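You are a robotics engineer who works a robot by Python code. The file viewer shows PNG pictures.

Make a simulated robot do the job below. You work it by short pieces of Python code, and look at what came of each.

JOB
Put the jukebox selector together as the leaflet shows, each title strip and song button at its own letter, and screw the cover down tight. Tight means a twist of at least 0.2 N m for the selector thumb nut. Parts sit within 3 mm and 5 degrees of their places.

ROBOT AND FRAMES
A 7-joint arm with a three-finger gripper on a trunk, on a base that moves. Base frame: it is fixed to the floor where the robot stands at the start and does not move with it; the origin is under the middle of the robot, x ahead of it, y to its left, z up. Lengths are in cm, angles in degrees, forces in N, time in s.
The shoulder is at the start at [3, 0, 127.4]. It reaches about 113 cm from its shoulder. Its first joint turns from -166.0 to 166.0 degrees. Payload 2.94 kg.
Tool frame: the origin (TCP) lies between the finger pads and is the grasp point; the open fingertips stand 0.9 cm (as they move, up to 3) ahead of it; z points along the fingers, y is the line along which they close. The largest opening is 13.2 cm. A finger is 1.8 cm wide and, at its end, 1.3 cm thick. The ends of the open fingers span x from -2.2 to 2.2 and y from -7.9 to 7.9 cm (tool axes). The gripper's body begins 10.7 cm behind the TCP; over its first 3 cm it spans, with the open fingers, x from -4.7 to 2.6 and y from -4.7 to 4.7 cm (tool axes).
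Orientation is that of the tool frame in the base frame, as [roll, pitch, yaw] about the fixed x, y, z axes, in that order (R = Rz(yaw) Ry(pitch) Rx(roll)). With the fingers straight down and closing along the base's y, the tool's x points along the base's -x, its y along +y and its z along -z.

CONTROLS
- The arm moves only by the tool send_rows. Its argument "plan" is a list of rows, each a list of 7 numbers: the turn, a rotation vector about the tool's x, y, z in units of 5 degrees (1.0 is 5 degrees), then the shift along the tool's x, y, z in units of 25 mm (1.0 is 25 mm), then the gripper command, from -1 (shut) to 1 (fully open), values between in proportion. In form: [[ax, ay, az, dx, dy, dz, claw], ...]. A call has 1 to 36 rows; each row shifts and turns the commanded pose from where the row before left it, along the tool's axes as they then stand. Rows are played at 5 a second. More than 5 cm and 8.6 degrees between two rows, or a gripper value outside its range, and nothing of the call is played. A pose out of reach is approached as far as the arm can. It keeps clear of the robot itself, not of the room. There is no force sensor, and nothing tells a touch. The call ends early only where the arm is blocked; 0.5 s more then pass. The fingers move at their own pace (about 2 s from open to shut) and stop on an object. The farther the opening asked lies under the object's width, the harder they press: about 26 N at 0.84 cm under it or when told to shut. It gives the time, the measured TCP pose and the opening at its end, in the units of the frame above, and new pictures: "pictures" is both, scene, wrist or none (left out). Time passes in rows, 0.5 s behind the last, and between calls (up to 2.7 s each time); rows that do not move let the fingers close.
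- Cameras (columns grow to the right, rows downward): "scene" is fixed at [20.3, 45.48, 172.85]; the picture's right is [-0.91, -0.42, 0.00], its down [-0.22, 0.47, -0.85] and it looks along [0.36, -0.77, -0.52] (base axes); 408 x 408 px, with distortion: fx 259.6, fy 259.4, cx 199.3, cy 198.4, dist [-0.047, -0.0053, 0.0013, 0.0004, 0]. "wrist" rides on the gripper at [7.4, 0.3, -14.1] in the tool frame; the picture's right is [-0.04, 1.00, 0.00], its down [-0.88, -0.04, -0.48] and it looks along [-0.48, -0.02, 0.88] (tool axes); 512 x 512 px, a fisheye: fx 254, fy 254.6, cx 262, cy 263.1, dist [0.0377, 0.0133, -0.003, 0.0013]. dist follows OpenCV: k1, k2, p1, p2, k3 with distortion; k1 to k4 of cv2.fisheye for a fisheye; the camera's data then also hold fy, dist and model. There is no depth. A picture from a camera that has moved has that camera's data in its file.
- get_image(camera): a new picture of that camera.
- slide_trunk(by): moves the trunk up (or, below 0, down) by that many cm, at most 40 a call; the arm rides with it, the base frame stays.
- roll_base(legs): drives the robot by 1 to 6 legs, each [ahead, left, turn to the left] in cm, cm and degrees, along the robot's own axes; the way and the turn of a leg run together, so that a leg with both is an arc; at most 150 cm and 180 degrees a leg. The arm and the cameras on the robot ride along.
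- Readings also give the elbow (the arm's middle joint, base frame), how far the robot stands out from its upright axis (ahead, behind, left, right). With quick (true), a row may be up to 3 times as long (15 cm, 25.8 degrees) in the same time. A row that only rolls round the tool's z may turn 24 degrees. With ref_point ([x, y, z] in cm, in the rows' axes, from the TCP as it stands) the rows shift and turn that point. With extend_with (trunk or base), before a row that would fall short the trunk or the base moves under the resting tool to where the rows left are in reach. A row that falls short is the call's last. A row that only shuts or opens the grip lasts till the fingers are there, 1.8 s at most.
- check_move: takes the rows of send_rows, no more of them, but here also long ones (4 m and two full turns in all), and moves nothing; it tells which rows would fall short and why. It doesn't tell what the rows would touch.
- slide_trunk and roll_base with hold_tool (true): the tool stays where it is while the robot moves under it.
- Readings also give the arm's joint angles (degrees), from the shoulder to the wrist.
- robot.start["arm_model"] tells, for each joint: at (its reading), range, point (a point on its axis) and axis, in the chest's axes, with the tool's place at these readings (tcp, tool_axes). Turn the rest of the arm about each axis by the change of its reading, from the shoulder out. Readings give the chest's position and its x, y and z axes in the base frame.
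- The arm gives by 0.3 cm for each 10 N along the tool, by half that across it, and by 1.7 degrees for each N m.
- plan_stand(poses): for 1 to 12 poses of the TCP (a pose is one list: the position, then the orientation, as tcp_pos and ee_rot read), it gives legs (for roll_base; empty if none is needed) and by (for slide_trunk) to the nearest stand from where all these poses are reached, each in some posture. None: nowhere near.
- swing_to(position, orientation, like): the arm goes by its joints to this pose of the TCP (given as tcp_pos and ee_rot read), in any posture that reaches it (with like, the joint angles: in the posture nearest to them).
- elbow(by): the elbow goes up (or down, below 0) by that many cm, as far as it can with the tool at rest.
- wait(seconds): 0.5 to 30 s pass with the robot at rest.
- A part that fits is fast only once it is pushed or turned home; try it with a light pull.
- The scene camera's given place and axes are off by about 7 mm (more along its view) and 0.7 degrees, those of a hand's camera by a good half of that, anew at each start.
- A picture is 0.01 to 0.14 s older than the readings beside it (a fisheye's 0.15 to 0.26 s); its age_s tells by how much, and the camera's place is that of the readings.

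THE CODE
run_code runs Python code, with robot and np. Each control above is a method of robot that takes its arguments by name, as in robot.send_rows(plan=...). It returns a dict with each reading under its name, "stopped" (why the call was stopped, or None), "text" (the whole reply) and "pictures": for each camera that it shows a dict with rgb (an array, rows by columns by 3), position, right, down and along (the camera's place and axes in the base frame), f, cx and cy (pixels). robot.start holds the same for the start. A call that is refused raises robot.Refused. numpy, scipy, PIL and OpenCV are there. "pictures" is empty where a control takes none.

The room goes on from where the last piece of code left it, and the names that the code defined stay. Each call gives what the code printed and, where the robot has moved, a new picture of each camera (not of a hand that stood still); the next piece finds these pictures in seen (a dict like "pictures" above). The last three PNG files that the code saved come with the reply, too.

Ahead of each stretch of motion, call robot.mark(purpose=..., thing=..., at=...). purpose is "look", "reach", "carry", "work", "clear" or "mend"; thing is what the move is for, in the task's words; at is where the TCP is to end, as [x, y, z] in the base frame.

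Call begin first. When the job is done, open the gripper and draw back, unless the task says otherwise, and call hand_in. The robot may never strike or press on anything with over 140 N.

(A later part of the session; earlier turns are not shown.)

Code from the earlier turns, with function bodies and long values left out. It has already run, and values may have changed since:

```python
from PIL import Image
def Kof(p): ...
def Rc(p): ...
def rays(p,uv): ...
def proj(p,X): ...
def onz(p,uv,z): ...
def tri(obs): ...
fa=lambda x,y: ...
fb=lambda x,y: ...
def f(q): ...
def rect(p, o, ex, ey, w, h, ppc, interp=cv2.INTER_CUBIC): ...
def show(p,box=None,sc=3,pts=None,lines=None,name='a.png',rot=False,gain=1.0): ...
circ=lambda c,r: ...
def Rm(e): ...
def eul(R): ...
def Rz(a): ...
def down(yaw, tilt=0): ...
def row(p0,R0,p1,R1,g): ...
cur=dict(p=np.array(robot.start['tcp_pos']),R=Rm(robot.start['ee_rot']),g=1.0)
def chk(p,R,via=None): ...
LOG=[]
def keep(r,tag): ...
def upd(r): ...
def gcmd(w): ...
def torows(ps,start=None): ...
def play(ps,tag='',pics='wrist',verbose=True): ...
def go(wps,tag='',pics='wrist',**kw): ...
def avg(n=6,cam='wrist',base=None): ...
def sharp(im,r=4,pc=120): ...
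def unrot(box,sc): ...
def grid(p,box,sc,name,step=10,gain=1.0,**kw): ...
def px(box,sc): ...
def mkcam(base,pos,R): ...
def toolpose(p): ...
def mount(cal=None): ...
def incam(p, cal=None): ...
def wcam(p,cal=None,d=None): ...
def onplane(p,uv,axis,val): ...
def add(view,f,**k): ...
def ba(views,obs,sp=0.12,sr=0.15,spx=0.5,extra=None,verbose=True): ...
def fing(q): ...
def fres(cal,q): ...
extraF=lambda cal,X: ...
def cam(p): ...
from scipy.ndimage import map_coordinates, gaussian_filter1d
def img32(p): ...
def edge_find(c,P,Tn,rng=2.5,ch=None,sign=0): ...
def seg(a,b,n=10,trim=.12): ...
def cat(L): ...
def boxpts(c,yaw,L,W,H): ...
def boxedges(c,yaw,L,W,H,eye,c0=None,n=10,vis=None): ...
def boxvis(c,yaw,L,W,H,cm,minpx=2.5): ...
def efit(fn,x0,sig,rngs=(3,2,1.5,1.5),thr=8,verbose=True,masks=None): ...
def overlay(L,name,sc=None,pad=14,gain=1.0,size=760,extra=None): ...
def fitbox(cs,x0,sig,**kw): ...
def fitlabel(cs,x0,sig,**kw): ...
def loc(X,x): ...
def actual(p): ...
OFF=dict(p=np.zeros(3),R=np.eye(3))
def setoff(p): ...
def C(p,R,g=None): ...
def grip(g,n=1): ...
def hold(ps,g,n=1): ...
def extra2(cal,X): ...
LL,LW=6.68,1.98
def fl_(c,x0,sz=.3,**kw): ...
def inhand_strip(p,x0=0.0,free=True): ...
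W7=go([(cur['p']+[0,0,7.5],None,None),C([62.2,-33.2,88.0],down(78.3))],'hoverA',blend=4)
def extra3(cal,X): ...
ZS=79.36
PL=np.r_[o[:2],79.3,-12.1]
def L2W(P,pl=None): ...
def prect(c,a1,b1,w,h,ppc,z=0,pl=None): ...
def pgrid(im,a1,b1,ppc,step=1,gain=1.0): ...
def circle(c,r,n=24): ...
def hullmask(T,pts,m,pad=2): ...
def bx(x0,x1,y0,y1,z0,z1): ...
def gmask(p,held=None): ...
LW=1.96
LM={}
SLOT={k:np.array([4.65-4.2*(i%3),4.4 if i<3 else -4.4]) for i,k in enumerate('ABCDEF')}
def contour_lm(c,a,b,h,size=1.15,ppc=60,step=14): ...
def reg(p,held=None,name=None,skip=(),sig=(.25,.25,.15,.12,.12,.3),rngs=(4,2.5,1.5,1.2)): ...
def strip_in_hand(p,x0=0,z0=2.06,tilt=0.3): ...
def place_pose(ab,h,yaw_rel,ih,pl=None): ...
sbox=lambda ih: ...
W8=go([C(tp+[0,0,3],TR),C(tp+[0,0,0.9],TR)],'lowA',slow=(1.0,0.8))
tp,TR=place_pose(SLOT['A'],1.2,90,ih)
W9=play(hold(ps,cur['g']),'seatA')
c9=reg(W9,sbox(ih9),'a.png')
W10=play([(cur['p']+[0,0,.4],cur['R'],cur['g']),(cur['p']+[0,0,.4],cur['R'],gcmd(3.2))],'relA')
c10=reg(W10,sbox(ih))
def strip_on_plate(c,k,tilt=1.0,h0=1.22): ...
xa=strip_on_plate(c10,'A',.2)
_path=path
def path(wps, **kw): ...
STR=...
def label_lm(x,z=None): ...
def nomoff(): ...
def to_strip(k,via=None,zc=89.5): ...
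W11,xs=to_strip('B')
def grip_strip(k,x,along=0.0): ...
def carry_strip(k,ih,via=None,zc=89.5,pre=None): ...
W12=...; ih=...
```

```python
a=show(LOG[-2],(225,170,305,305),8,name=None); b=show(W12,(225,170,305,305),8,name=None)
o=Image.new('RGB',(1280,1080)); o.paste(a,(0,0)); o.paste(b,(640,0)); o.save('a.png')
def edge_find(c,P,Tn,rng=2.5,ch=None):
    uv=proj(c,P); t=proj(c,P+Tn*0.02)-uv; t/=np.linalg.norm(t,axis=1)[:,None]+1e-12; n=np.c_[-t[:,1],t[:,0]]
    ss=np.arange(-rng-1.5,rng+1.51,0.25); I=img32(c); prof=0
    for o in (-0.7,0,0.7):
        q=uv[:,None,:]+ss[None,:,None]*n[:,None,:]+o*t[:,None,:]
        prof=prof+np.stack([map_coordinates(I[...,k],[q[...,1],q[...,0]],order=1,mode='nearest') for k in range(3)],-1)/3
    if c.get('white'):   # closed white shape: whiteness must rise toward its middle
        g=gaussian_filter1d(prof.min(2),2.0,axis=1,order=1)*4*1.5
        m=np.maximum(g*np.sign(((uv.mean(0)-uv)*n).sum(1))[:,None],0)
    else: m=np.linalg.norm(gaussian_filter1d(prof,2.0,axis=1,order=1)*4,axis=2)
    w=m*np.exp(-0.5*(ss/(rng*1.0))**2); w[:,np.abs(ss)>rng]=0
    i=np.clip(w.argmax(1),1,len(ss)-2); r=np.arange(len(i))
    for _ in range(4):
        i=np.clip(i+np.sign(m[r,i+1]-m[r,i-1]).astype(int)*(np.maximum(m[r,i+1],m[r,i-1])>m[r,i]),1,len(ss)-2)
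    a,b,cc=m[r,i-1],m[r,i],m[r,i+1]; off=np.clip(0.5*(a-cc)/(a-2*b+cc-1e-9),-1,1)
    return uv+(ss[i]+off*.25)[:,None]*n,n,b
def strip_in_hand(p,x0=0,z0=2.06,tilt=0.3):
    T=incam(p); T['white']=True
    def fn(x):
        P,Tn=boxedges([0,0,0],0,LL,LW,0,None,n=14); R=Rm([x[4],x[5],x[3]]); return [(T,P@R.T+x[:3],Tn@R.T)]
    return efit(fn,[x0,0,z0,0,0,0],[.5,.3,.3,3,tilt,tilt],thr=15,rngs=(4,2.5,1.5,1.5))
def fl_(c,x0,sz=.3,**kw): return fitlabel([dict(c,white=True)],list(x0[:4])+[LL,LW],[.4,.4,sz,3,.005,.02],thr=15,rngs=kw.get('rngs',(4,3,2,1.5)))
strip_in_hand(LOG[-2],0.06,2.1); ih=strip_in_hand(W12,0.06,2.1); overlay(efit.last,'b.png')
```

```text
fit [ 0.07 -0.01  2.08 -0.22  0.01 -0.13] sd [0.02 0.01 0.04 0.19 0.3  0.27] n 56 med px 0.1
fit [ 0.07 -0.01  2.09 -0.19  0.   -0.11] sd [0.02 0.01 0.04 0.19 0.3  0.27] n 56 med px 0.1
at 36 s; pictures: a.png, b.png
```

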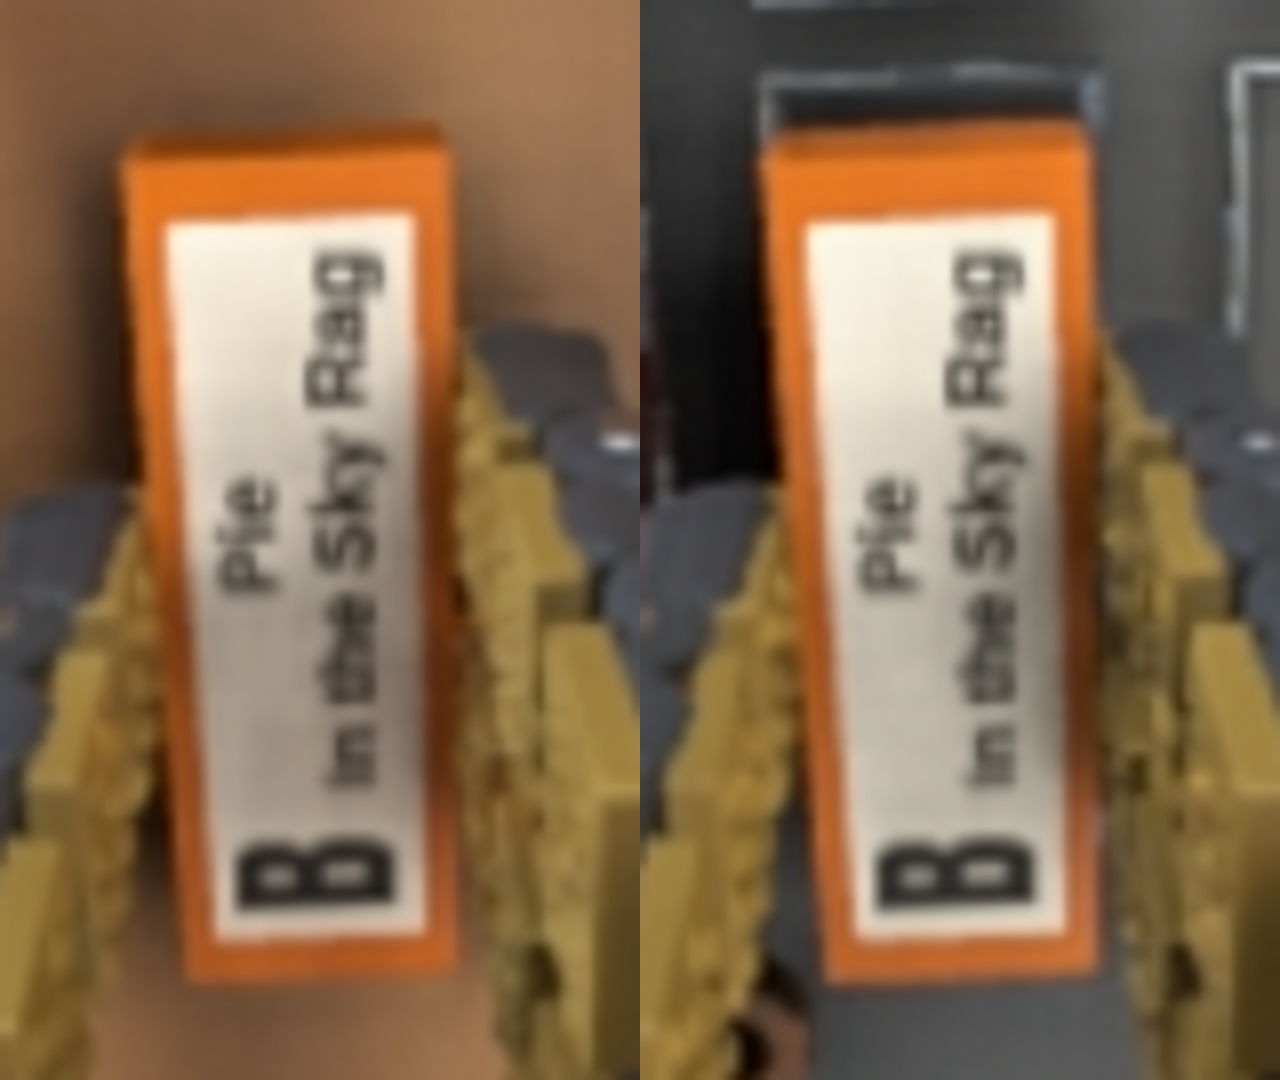

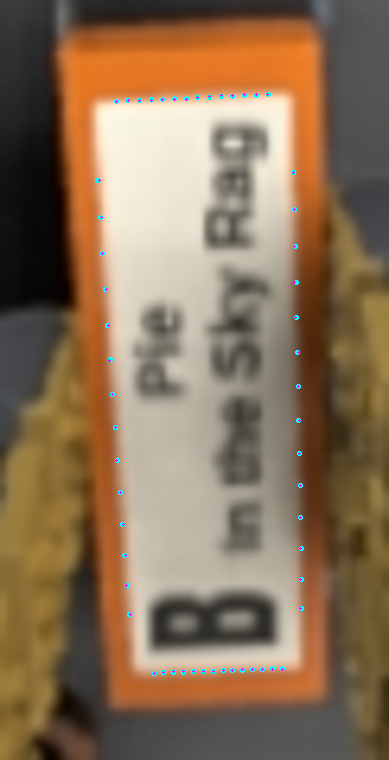

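```python
c12=reg(W12,sbox(ih),skip=('lB','sA')); c12['mask']=gmask(W12,sbox(ih))
def fn(x):
    P,Tn=boxedges([0,0,0],90,x[4],x[5],0,None,n=14); R=Rz(x[3]); return [(dict(c,white=True),L2W(P@R.T+x[:3]),Tn@R.T@Rz(PL[3]).T) for c in (c10,c12)]
efit(fn,[4.69,4.46,1.3,0,LL,LW],[.3,.3,.3,2,.2,.1],thr=15,rngs=(2,1.5))
def seat_strip(k,p0,ih,push=0.25):
    tp,TR=place_pose(SLOT[k]+[0.02,0.02*np.sign(SLOT[k][1])],1.32,90,ih)
    robot.mark(purpose='work',thing='title strip '+k,at=tp.tolist())
    z0=actual(p0)[0][2]-tp[2]
    ps=path([C(tp+[0,0,max(z0-.45,.6)],TR),C(tp+[0,0,-push],TR)],vmax=0.5,blend=0.1)
    p=play(hold(ps,cur['g']),'seat'+k); avg(3,base=p); o=OFF['p'].copy()
    i2=strip_in_hand(p,ih[0],ih[2]); reg(p,sbox(i2),skip=('l'+k,)); t,R=actual(p); q=loc(t+R@i2[:3],PL); print('strip in plate',q,'pushed',OFF['p']-o)
    grid(p,(190,150,340,300),7,'a.png',gain=1.3); return p,q
W13,q=seat_strip('B',W12,ih)
```

```text
fit [ 0.06  0.02 -0.06 -0.01 -0.21 -0.01] sd [0.01 0.01 0.01 0.06 0.06 0.04] n 204 med px 0.2
tcp in plate [0.41 4.52 4.96] yaw 89.79 tilt [-0.27 -0.09]
fit [4.69 4.42 1.43 0.16 6.64 1.95] sd [0.01 0.02 0.04 0.17 0.02 0.01] n 87 med px 0.1
seatB rows 5 t 36.7 tcp [ 57.14 -34.1   82.72] err [-0.08  0.18  0.63] rot err [ 0.03 -0.28  0.21] gap 2.55 J [30.9, 9.3, 44.1, 103.4, 0.0, 23.3, -108.9]
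fit [ 0.08 -0.01  2.05 -0.2   0.06 -0.13] sd [0.02 0.01 0.04 0.19 0.3  0.27] n 56 med px 0.1
fit [ 0.05  0.04  0.08  0.04 -0.17 -0.02] sd [0.01 0.01 0.01 0.05 0.05 0.03] n 217 med px 0.19
tcp in plate [0.45 4.59 3.51] yaw 89.84 tilt [-0.09  0.03]
strip in plate [0.46 4.51 1.46] pushed [-0.02 -0.1  -0.36]
at 37 s; pictures: scene, wrist, a.png
```

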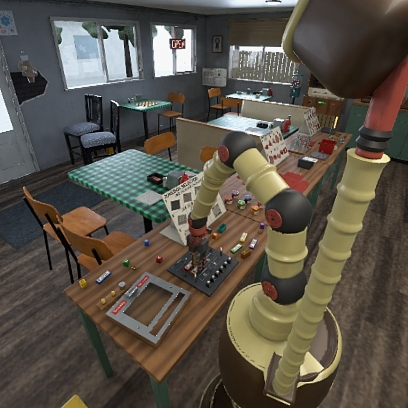

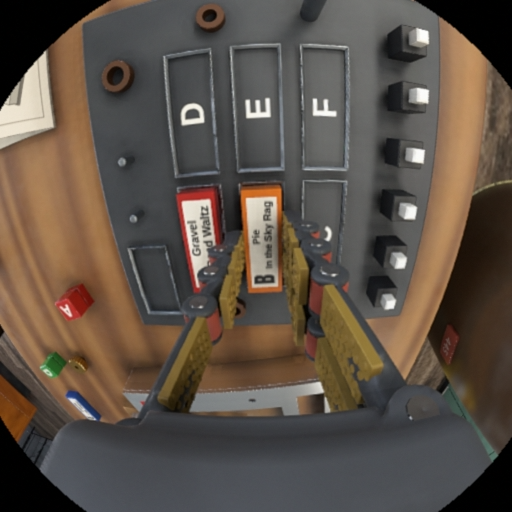

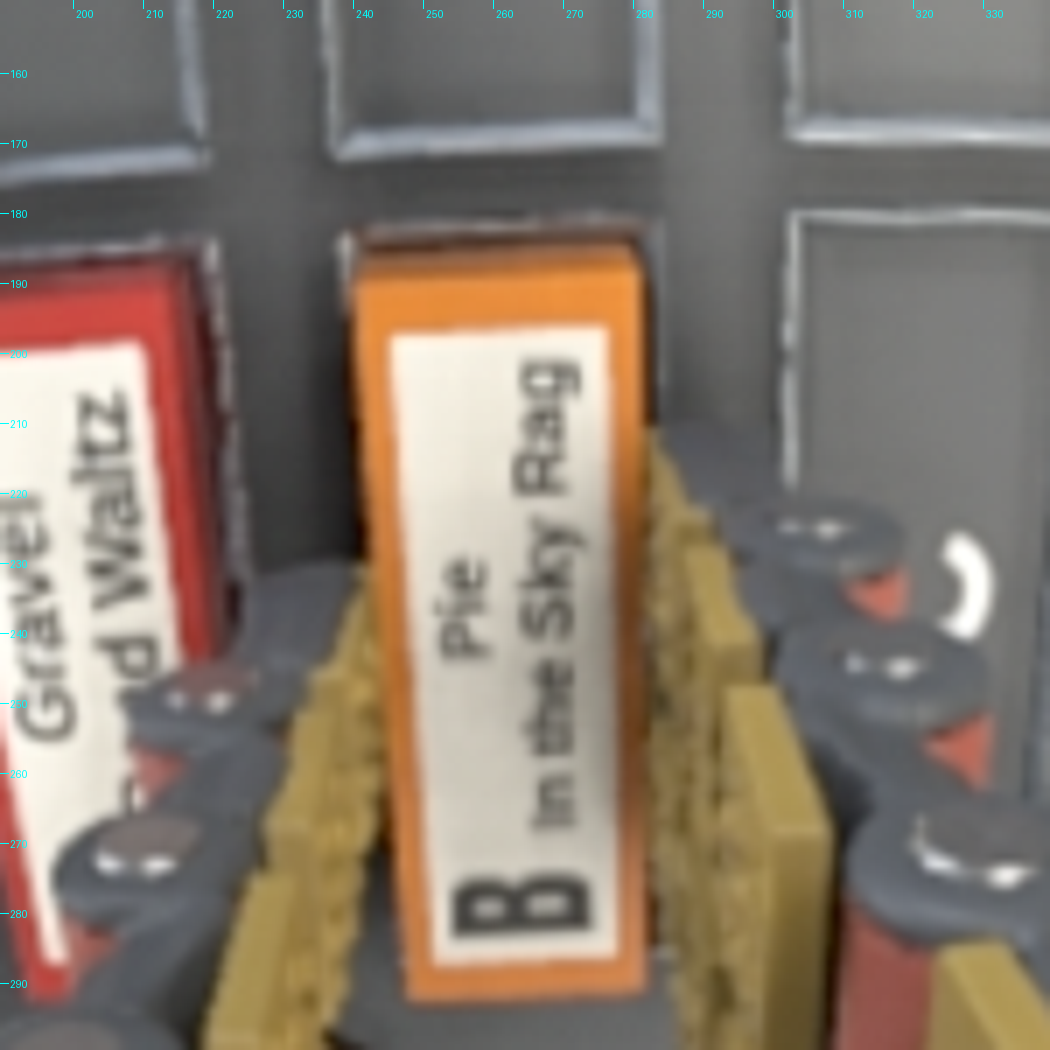

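```python
PV=[W7,W8,W9,W10,W12,W13]; heldP=[sbox([.99,0,2.08])]*4+[sbox([.07,0,2.08])]*2
masks=[gmask(p,h) for p,h in zip(PV,heldP)]
c7=cam(W7); RP=Rz(PL[3])
luv={k:proj(c7,L2W(LM['l'+k][0])) for k in 'CDEF'}
def fn(x):
    hl,hs,oa,oL,oW,ob=x[:6]; sC=x[6:10]; sR=x[10:14]; sa=x[14:20]; D=x[20:].reshape(-1,6); out=[]
    c0=wcam(W7,None,D[0])
    E=[(onz(c0,luv[k],PL[2]+hl),LM['l'+k][1]@RP.T) for k in 'CDEF']
    E2=[boxedges([oa,ob,0],0,oL,oW,0,None,n=24)]+[circle([s[0],s[1],hs],r,n) for s in (sC,sR) for r,n in ((s[2],12),(s[3],16))]
    P,Tn=cat(E+[(L2W(a),b@RP.T) for a,b in E2])
    Pa,Ta=boxedges([0,0,0],90,sa[4],sa[5],0,None,n=14); Pa=L2W(Pa@Rz(sa[3]).T+sa[:3]); Ta=Ta@Rz(sa[3]).T@RP.T
    for j,p in enumerate(PV):
        c=wcam(p,None,D[j]); c['mask']=masks[j]; out.append((c,P,Tn))
        if j>=3: out.append((dict(c,white=True,mask=masks[j] if j>3 else None),Pa,Ta))
    return out
x0=np.r_[.02,.77,.03,24.94,25.9,0,9.46,-7.81,.64,1.05,3.03,-10.53,.43,.82,4.69,4.44,1.35,.16,LL,LW,np.zeros(36)]
sg=np.r_[.3,.3,.2,.3,.3,.1,.2,.2,.1,.1,.2,.2,.1,.1,.2,.2,.3,1,.1,.05,np.tile([.12,.12,.12,.12,.12,.12],6)]
xj=efit(fn,x0,sg,rngs=(3,2,1.3,1.2),thr=6,verbose=False)
print(xj[:20]); print(xj[20:].reshape(-1,6))
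for j,p in enumerate(PV): print(p['tag'],loc(toolpose(p)[0]+xj[20+6*j:23+6*j],PL))
grid(W12,(175,170,245,300),10,'a.png',gain=1.6)
```

```text
[  0.43   1.17   0.02  24.91  25.89   0.04   9.35  -7.75   0.63   1.03   3.03 -10.41   0.43   0.82   4.7    4.31   1.7   -0.02   6.58   1.92]
[[-0.01 -0.02 -0.02 -0.07  0.07 -0.14]
 [-0.07 -0.06  0.17  0.08  0.14 -0.09]
 [-0.15 -0.02 -0.08 -0.01 -0.13 -0.22]
 [-0.02  0.04  0.    0.1  -0.08 -0.09]
 [ 0.16 -0.02 -0.03  0.    0.08 -0.06]
 [ 0.13 -0.    0.16  0.06 -0.07 -0.12]]
hoverA [4.98 6.52 8.86]
lowA [4.76 5.12 4.23]
seatA [4.67 5.4  3.55]
relA [4.68 5.4  3.41]
lowB [0.51 4.5  4.99]
seatB [0.54 4.56 3.59]
at 37 s; pictures: a.png
```

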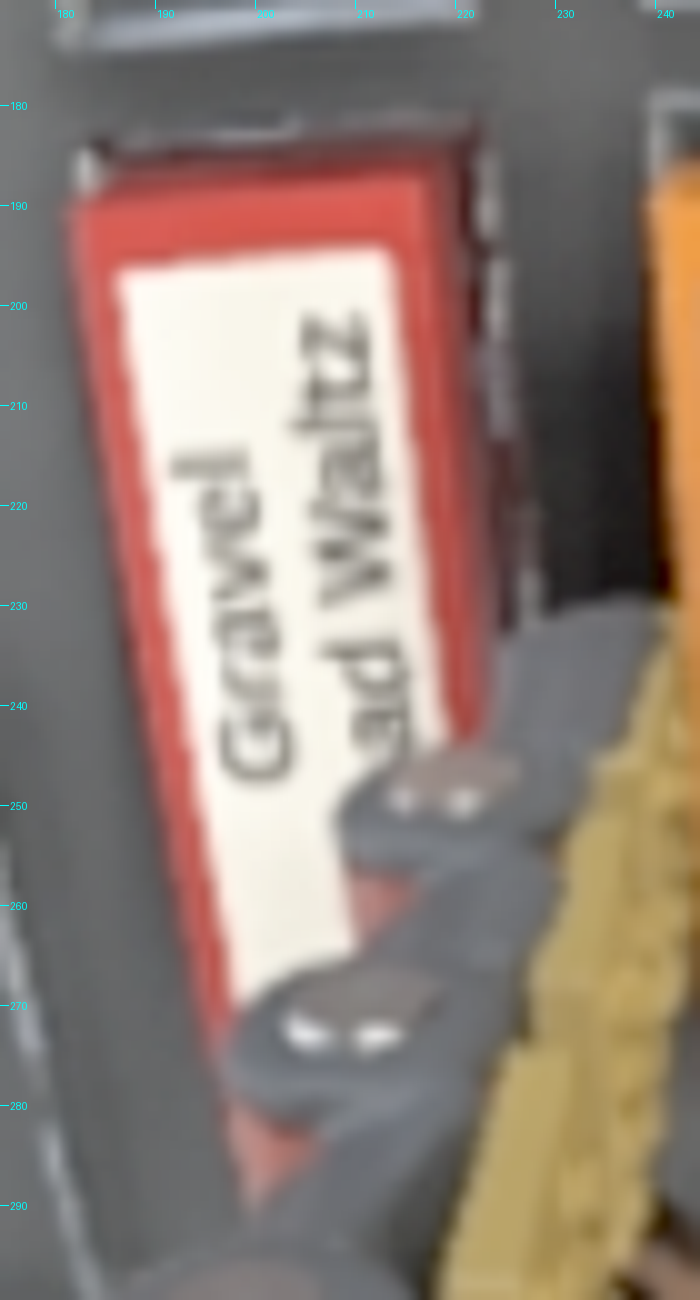

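```python
robot.mark(purpose='work',thing='title strip B',at=cur['mp'].tolist())
W14=play([(cur['p']-[0,0,.2],cur['R'],cur['g']),(cur['p']-[0,0,.38],cur['R'],cur['g'])],'pushB'); avg(4,base=W14)
i2=strip_in_hand(W14,ih[0],ih[2]); reg(W14,sbox(i2),skip=('lB',)); t,R=actual(W14); print('strip in plate',loc(t+R@i2[:3],PL),OFF['p'])
a=show(W13,(215,160,315,305),7,name=None); b=show(W14,(215,160,315,305),7,name=None)
o=Image.new('RGB',(1400,1015)); o.paste(a,(0,0)); o.paste(b,(700,0)); o.save('a.png')
```

```text
pushB rows 2 t 37.4 tcp [ 57.16 -34.09  82.67] err [-0.06  0.19  0.96] rot err [-0.19 -0.34  0.21] gap 2.55 J [30.7, 9.4, 44.1, 103.2, -0.4, 23.2, -108.3]
fit [ 0.09 -0.01  1.95 -0.12 -0.02 -0.2 ] sd [0.02 0.01 0.04 0.19 0.3  0.27] n 56 med px 0.1
fit [ 0.01 -0.01 -0.1   0.   -0.09  0.02] sd [0.01 0.01 0.01 0.05 0.05 0.03] n 216 med px 0.21
tcp in plate [0.44 4.59 3.3 ] yaw 89.82 tilt [-0.18  0.14]
strip in plate [0.46 4.5  1.35] [ 0.01 -0.32 -0.89]
at 37 s; pictures: scene, wrist, a.png
```

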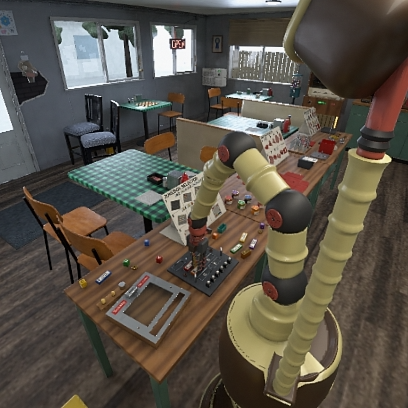

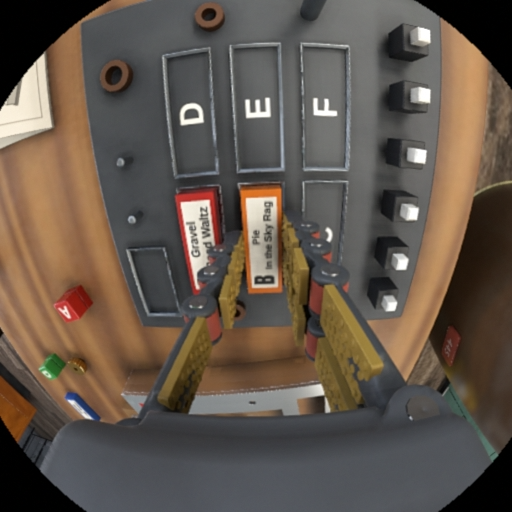

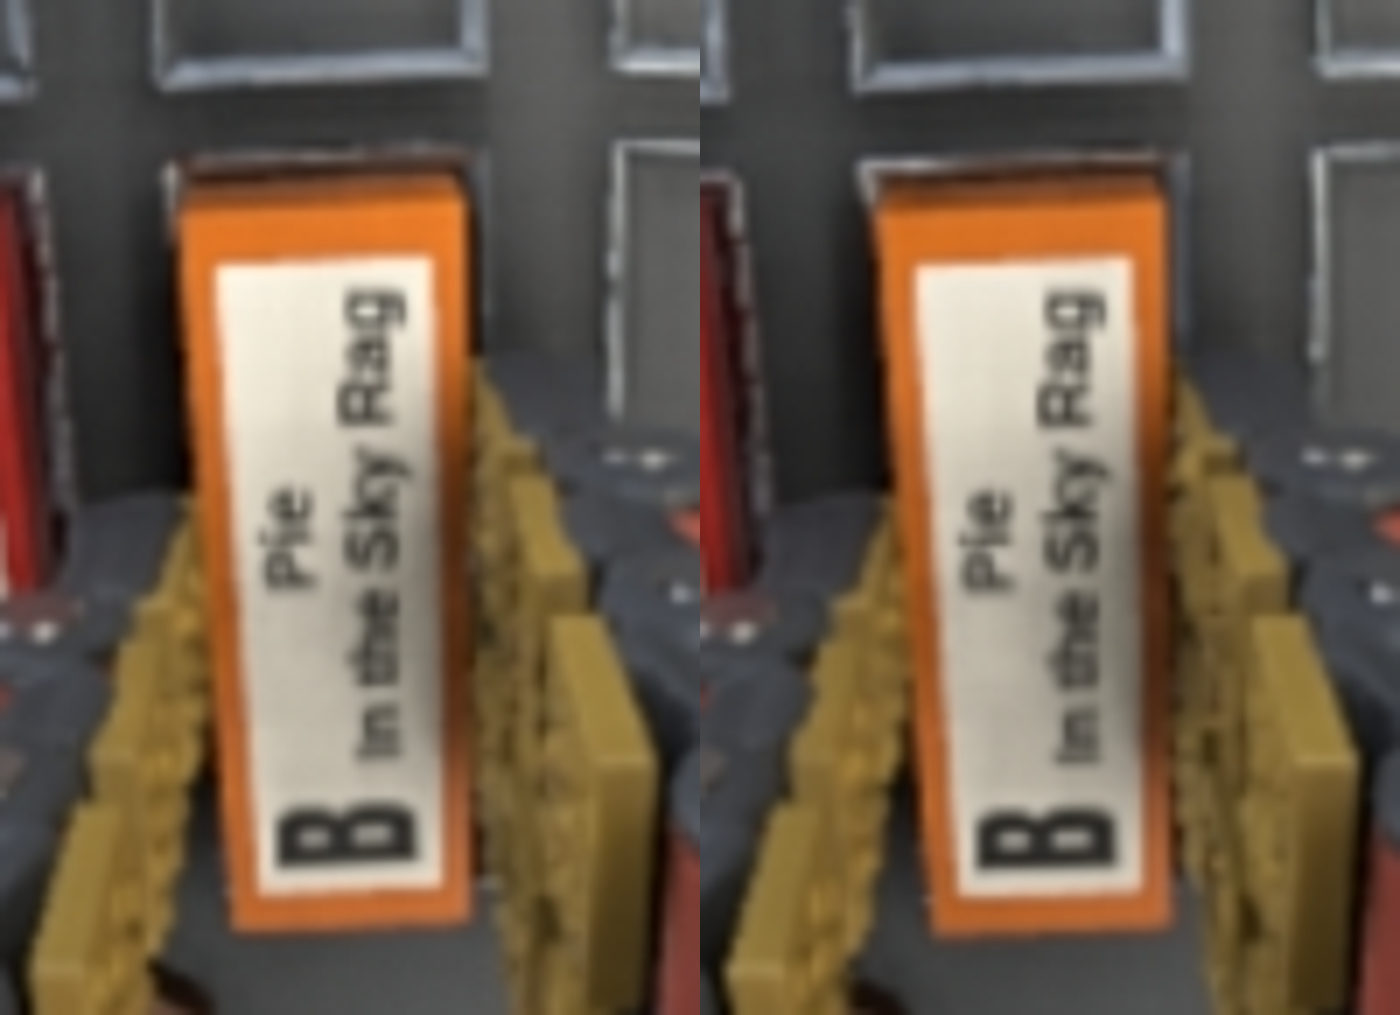

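```python
robot.mark(purpose='work',thing='title strip B',at=(cur['mp']+[0,0,.2]).tolist())
W15=play([(cur['p']+[0,0,.45],cur['R'],cur['g']),(cur['p']+[0,0,.85],cur['R'],cur['g'])],'pullB'); avg(4,base=W15)
i3=strip_in_hand(W15,ih[0],i2[2]); reg(W15,sbox(i3),skip=('lB',)); t,R=actual(W15); print('strip in plate',loc(t+R@i3[:3],PL),OFF['p'])
```

```text
pullB rows 2 t 38.1 tcp [ 57.17 -34.09  82.67] err [-0.05  0.19  0.11] rot err [-0.05 -0.16  0.11] gap 2.55 J [30.8, 9.2, 44.1, 103.4, -0.4, 23.3, -108.3]
fit [ 0.09 -0.01  1.94 -0.12 -0.05 -0.18] sd [0.02 0.01 0.04 0.19 0.3  0.27] n 56 med px 0.12
fit [-0.02  0.   -0.15 -0.07 -0.13  0.06] sd [0.01 0.01 0.01 0.05 0.05 0.03] n 215 med px 0.19
tcp in plate [0.46 4.59 3.28] yaw 89.86 tilt [0.03 0.08]
strip in plate [0.47 4.5  1.35] [-0.01 -0.32 -0.02]
at 38 s; pictures: scene, wrist
```

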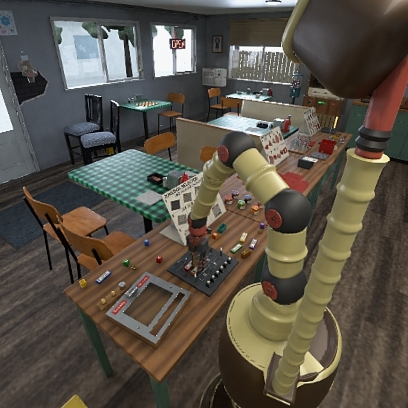

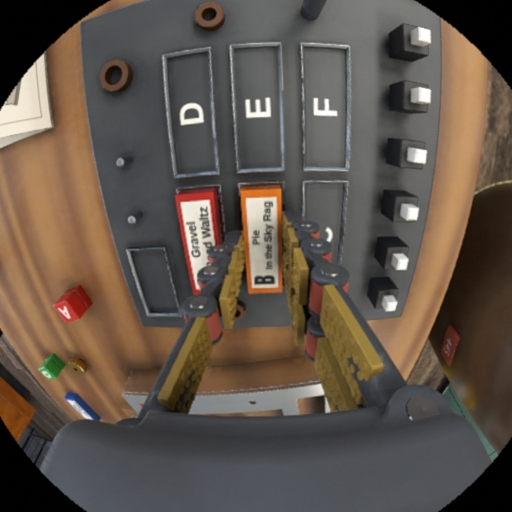

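```python
W16=play([(cur['p']+[0,0,.3],cur['R'],cur['g'])],'pullB2'); avg(4,base=W16)
i3=strip_in_hand(W16,ih[0],i2[2]); reg(W16,sbox(i3),skip=('lB',)); t,R=actual(W16); print('strip in plate',loc(t+R@i3[:3],PL),OFF['p'])
```

```text
pullB2 rows 1 t 39.1 tcp [ 57.11 -34.08  83.02] err [-0.11  0.2   0.16] rot err [-0.07 -0.26  0.11] gap 2.55 J [30.9, 8.9, 44.0, 103.6, 0.0, 23.4, -108.8]
fit [ 0.09 -0.01  1.93 -0.17 -0.06 -0.16] sd [0.02 0.01 0.04 0.19 0.3  0.27] n 56 med px 0.11
fit [ 0.05  0.06 -0.1   0.03 -0.12  0.11] sd [0.01 0.01 0.01 0.06 0.05 0.03] n 215 med px 0.21
tcp in plate [0.53 4.63 3.53] yaw 89.83 tilt [-0.16  0.02]
strip in plate [0.55 4.54 1.6 ] [-0.09 -0.34  0.03]
at 39 s; pictures: scene, wrist
```

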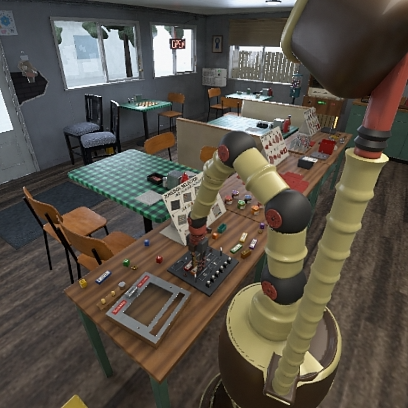

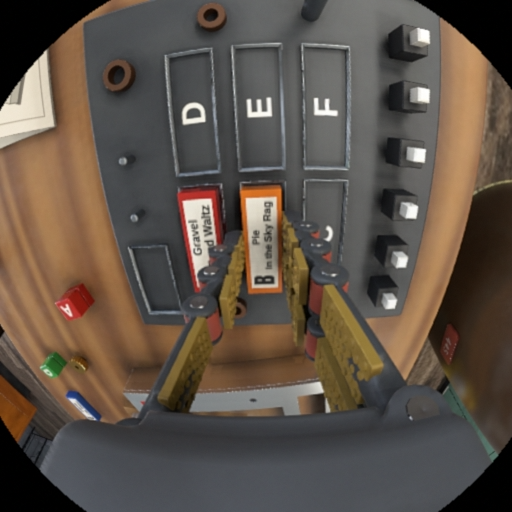

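```python
robot.mark(purpose='carry',thing='title strip B',at=(cur['mp']-[0,0,.25]).tolist())
d_=np.array([0,0,-.6])+RP@[-.05,-.1,0]
W17=play([(cur['p']+d_,cur['R'],cur['g']),(cur['p']+d_,cur['R'],cur['g']),(cur['p']+d_,cur['R'],gcmd(2.95))],'relB'); avg(3,base=W17)
def check_strip(p,k,ih):
    c=reg(p,sbox(ih),skip=('l'+k,)); x=strip_on_plate(dict(c,white=True),k,.3,1.33); LM.pop('l'+k,None); LM['s'+k]=label_lm(x); return x
xb=check_strip(W17,'B',i3)
if abs(xb[2]-1.33)<.12: W18,xs=to_strip('C')
```

```text
relB rows 3 t 40.4 tcp [ 56.99 -34.15  82.59] err [-0.16  0.22  0.33] rot err [ 0.15 -0.2   0.21] gap 3.03 J [31.0, 9.3, 44.3, 103.4, 0.2, 22.9, -109.1]
fit [ 0.02  0.03 -0.04  0.03 -0.08 -0.02] sd [0.01 0.01 0.01 0.05 0.05 0.03] n 215 med px 0.2
tcp in plate [0.39 4.56 3.1 ] yaw 89.88 tilt [-0.16 -0.05]
fit [0.44 4.49 1.32 0.06 0.13 0.01] sd [0.01 0.02 0.04 0.18 0.27 0.29] n 56 med px 0.1
overC rows 14 t 43.7 tcp [ 44.09 -67.43  84.04] err [-0.11  0.04  0.24] rot err [-0.1  0.1  0.1] gap 3.96 J [65.9, 27.6, 33.8, 79.9, -0.1, 38.4, -156.4]
fit [ 44.25 -67.15  79.53  90.11   6.68   1.95] sd [0.01 0.02 0.04 0.21 0.   0.01] n 56 med px 0.08
at 44 s; pictures: scene, wrist, a.png
```

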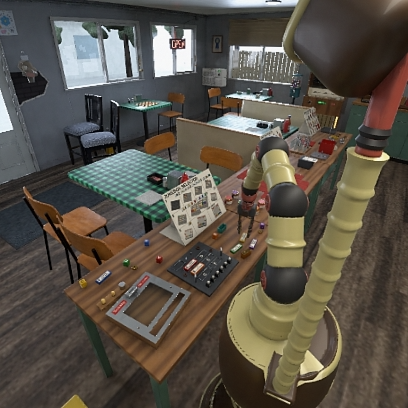

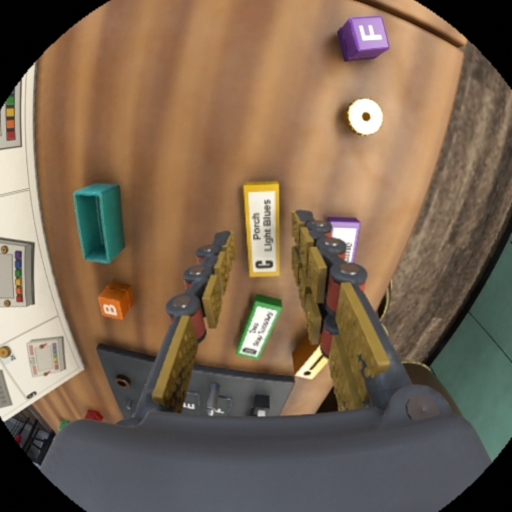

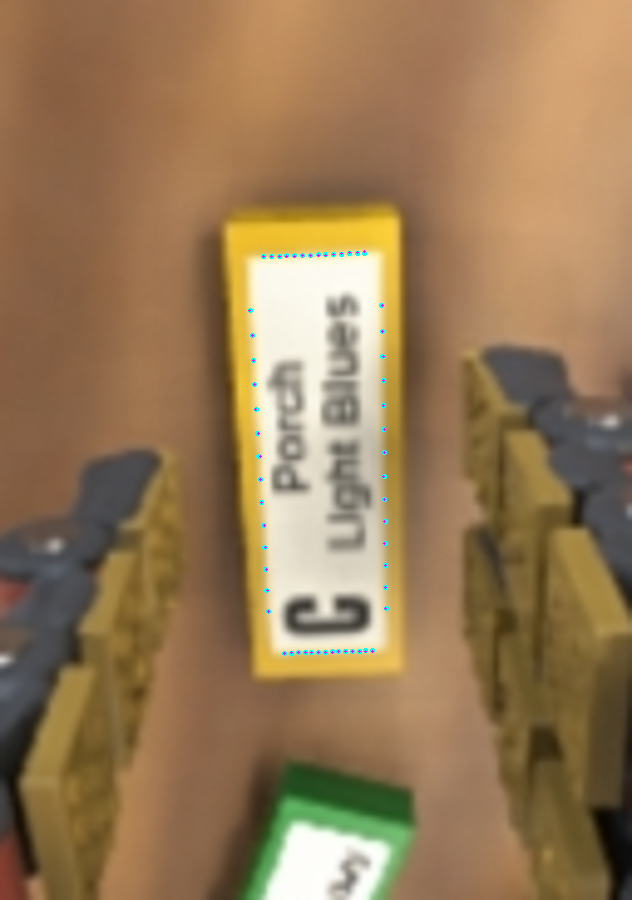

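```python
p,ih=grip_strip('C',xs)
if 2.3<cur['gap']<2.7 and abs(ih[0])<.5: W19,ih=carry_strip('C',ih,zc=90.5)
```

```text
gripC rows 6 t 45.7 tcp [ 44.15 -67.31  81.36] err [-0.09  0.05  0.08] rot err [ 0.17  0.09 -0.24] gap 2.52 J [65.8, 29.8, 34.6, 79.0, -0.2, 36.5, -155.7]
fit [ 0.09 -0.02  2.06 -0.26 -0.01 -0.15] sd [0.02 0.01 0.04 0.19 0.3  0.27] n 56 med px 0.09
lowC rows 16 t 49.3 tcp [ 53.03 -33.21  83.98] err [-0.05  0.12  0.12] rot err [ 0.28  0.35 -0.14] gap 2.52 J [33.0, 3.8, 45.1, 109.3, 0.2, 22.1, -110.9]
fit [ 0.1  -0.01  2.04 -0.22 -0.02 -0.11] sd [0.02 0.01 0.04 0.19 0.3  0.27] n 56 med px 0.09
fit [-0.05  0.08 -0.15 -0.01 -0.21 -0.07] sd [0.01 0.01 0.01 0.05 0.05 0.03] n 265 med px 0.15
tcp in plate [-3.88  4.55  4.66] yaw 89.62 tilt [ 0.09 -0.2 ]
strip in plate [-3.87  4.46  2.62] slot [-3.75  4.4 ]
at 49 s; pictures: scene, wrist, a.png
```

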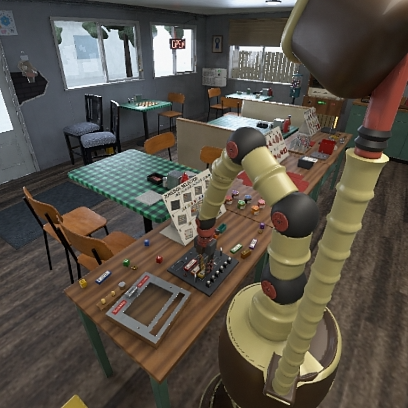

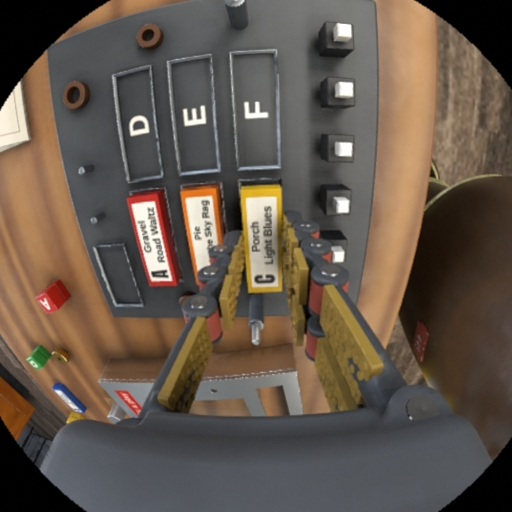

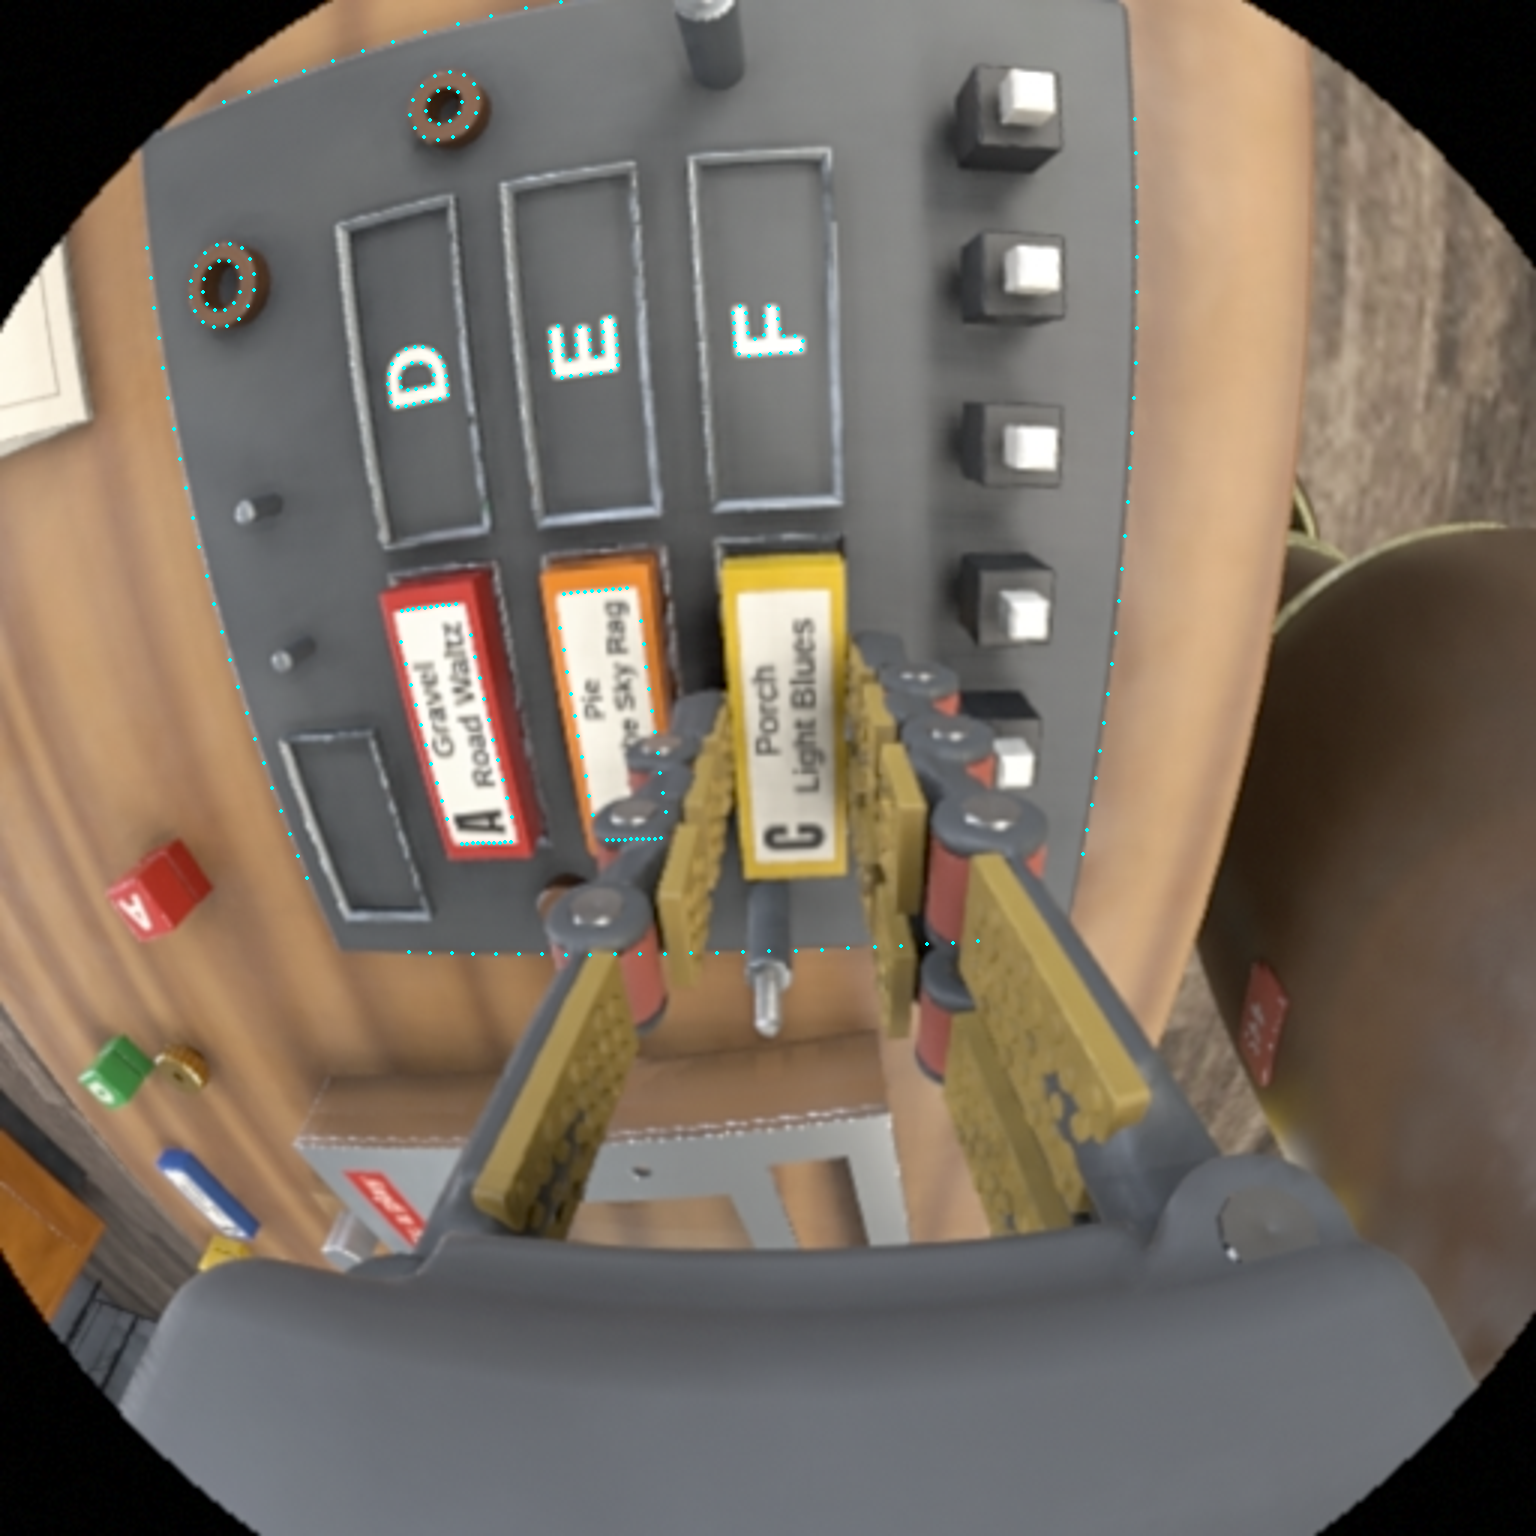

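```python
def seat_strip(k,p0,ih,push=0.15):
    tp,TR=place_pose(SLOT[k]+[0.0,0.03*np.sign(SLOT[k][1])],1.32,90,ih)
    robot.mark(purpose='carry',thing='title strip '+k,at=tp.tolist())
    z0=actual(p0)[0][2]-tp[2]
    ps=path([C(tp+[0,0,max(z0-.45,.6)],TR),C(tp+[0,0,-push],TR)],vmax=0.5,blend=0.1)
    ps=hold(ps,cur['g']); e=ps[-1][0]+[0,0,push+.05]
    p=play(ps+[(e,ps[-1][1],cur['g']),(e,ps[-1][1],gcmd(2.95))],'seat'+k); avg(3,base=p)
    x=check_strip(p,k,ih); grid(p,(190,150,340,300),7,'b.png',gain=1.3); return p,x
def to_strip(k,via=None,zc=89.5,gap=4.0):
    s=STR[k]; nomoff(); robot.mark(purpose='reach',thing='title strip '+k,at=[float(s[0]),float(s[1]),81.42])
    up=cur['p'].copy(); up[2]=zc
    w=[(up,None,None)]+(via or [])+[C([s[0],s[1],zc-1],down(s[3]),gcmd(gap)),C([s[0],s[1],84.0],down(s[3]))]
    p=go(w,'over'+k,blend=4); avg(4,base=p)
    c=cam(p); c['mask']=gmask(p); x=fl_(c,s,rngs=(6,4,2.5,1.5)); overlay(efit.last,'a.png',pad=50,size=900); setoff(p); return p,x
W20,xc=seat_strip('C',W19,ih)
if abs(xc[2]-1.33)<.12: W21,xs=to_strip('D',zc=90.5,gap=3.7)
```

```text
seatC rows 6 t 51.0 tcp [ 53.14 -33.24  82.67] err [-0.04  0.14  0.06] rot err [ 0.17 -0.15 -0.21] gap 2.97 J [33.0, 4.9, 46.0, 108.7, 0.7, 20.1, -111.3]
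fit [-0.03  0.   -0.13 -0.05 -0.09 -0.05] sd [0.01 0.01 0.01 0.05 0.05 0.03] n 259 med px 0.17
tcp in plate [-3.74  4.57  3.31] yaw 89.69 tilt [-0.4  -0.14]
fit [-3.77  4.46  1.29 -0.09  0.15  0.04] sd [0.01 0.02 0.04 0.19 0.27 0.3 ] n 56 med px 0.09
overD rows 12 t 53.9 tcp [ 44.99 -56.77  84.2 ] err [-0.11  0.36  0.4 ] rot err [0.06 0.19 0.2 ] gap 3.66 J [60.3, 16.7, 39.1, 93.2, 0.0, 30.8, -131.8]
fit [ 45.18 -57.04  79.35  71.05   6.68   1.95] sd [0.01 0.01 0.04 0.21 0.   0.01] n 56 med px 0.08
at 54 s; pictures: scene, wrist, b.png, a.png
```

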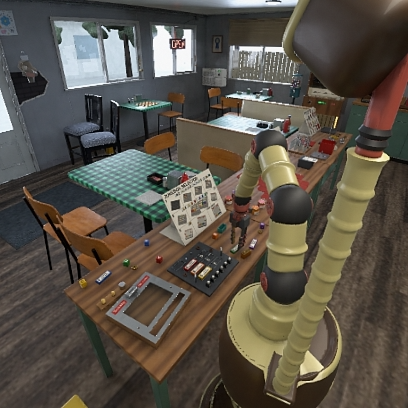

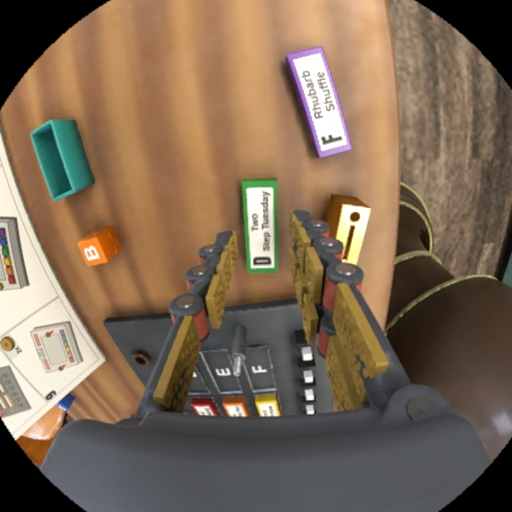

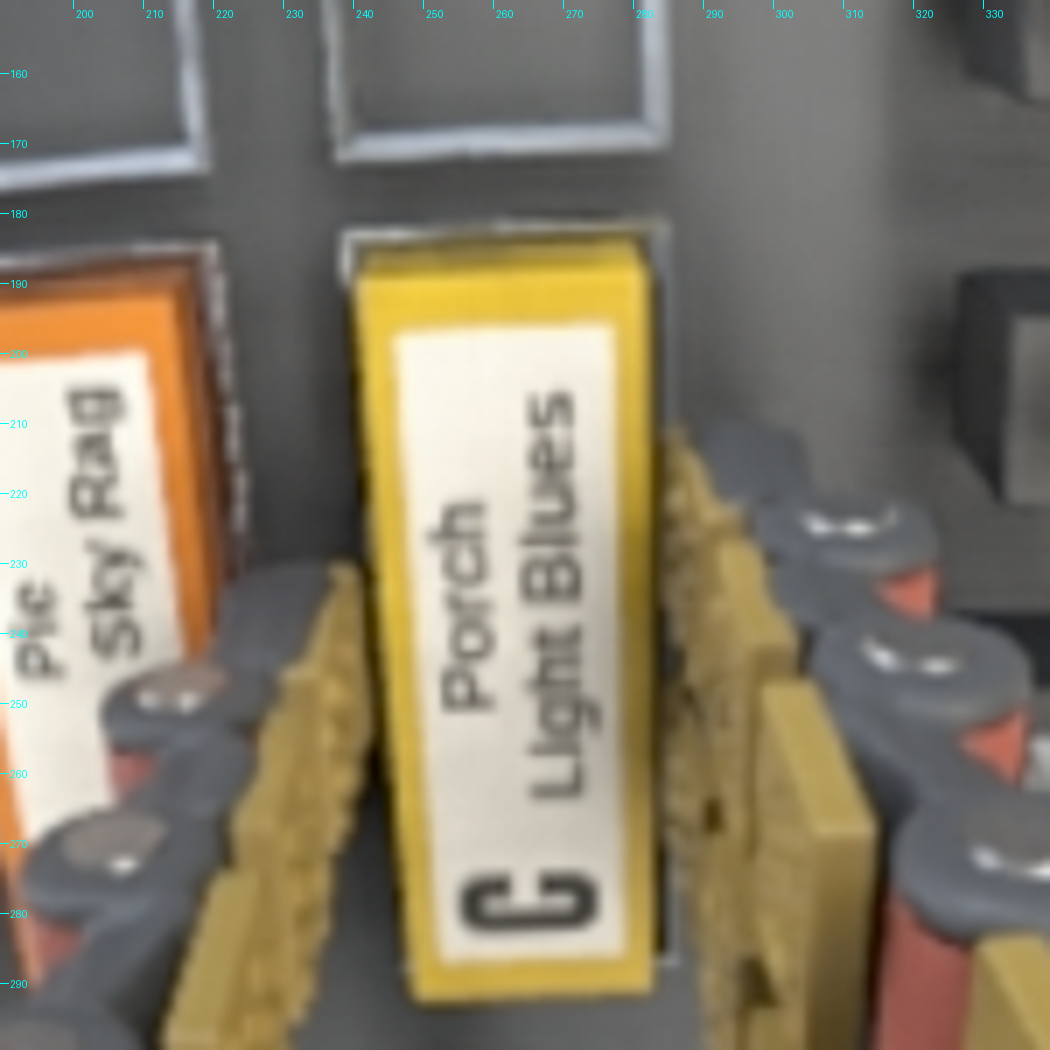

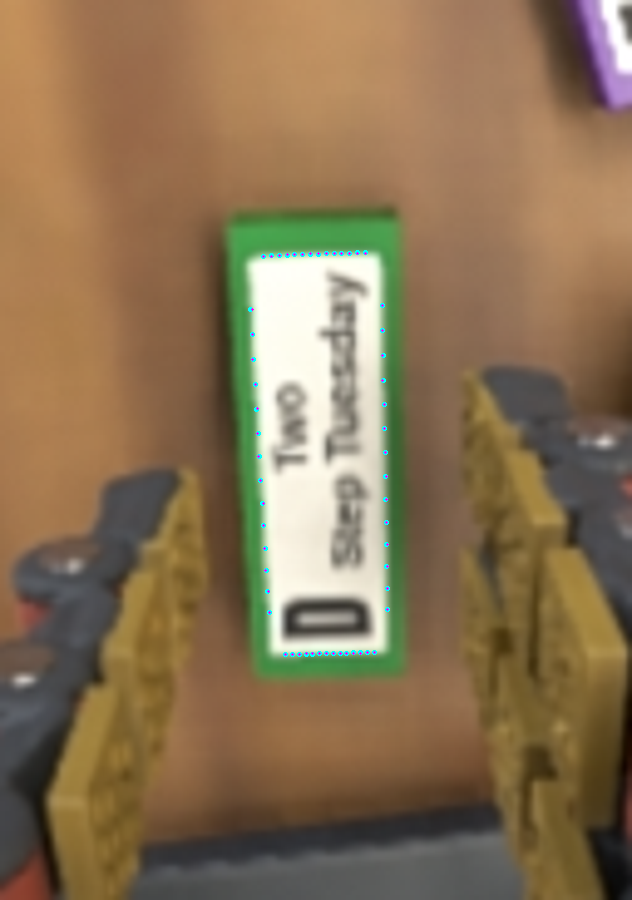

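```python
p,ih=grip_strip('D',xs)
if 2.3<cur['gap']<2.7 and abs(ih[0])<.5: W22,ih=carry_strip('D',ih,zc=90.3)
```

```text
gripD rows 6 t 55.7 tcp [ 45.29 -57.18  81.42] err [0.09 0.16 0.25] rot err [ 0.39  0.29 -0.09] gap 2.49 J [60.2, 19.9, 39.9, 91.3, -0.1, 29.0, -131.1]
fit [-0.08 -0.01  2.02 -0.07 -0.05 -0.11] sd [0.02 0.01 0.04 0.19 0.3  0.27] n 56 med px 0.1
lowD rows 12 t 58.6 tcp [ 59.34 -43.61  84.04] err [-0.08  0.25  0.22] rot err [ 0.02  0.1  -0.13] gap 2.49 J [38.8, 15.8, 39.6, 94.3, 0.1, 30.1, -116.7]
fit [-0.08 -0.01  2.02 -0.07 -0.06 -0.11] sd [0.02 0.01 0.04 0.19 0.3  0.27] n 56 med px 0.11
fit [ 0.12 -0.1  -0.11  0.12  0.15  0.06] sd [0.01 0.01 0.01 0.06 0.05 0.03] n 188 med px 0.24
tcp in plate [ 4.65 -4.39  4.52] yaw 89.79 tilt [ 0.06 -0.1 ]
strip in plate [ 4.66 -4.31  2.49] slot [ 4.65 -4.4 ]
at 59 s; pictures: scene, wrist, a.png
```

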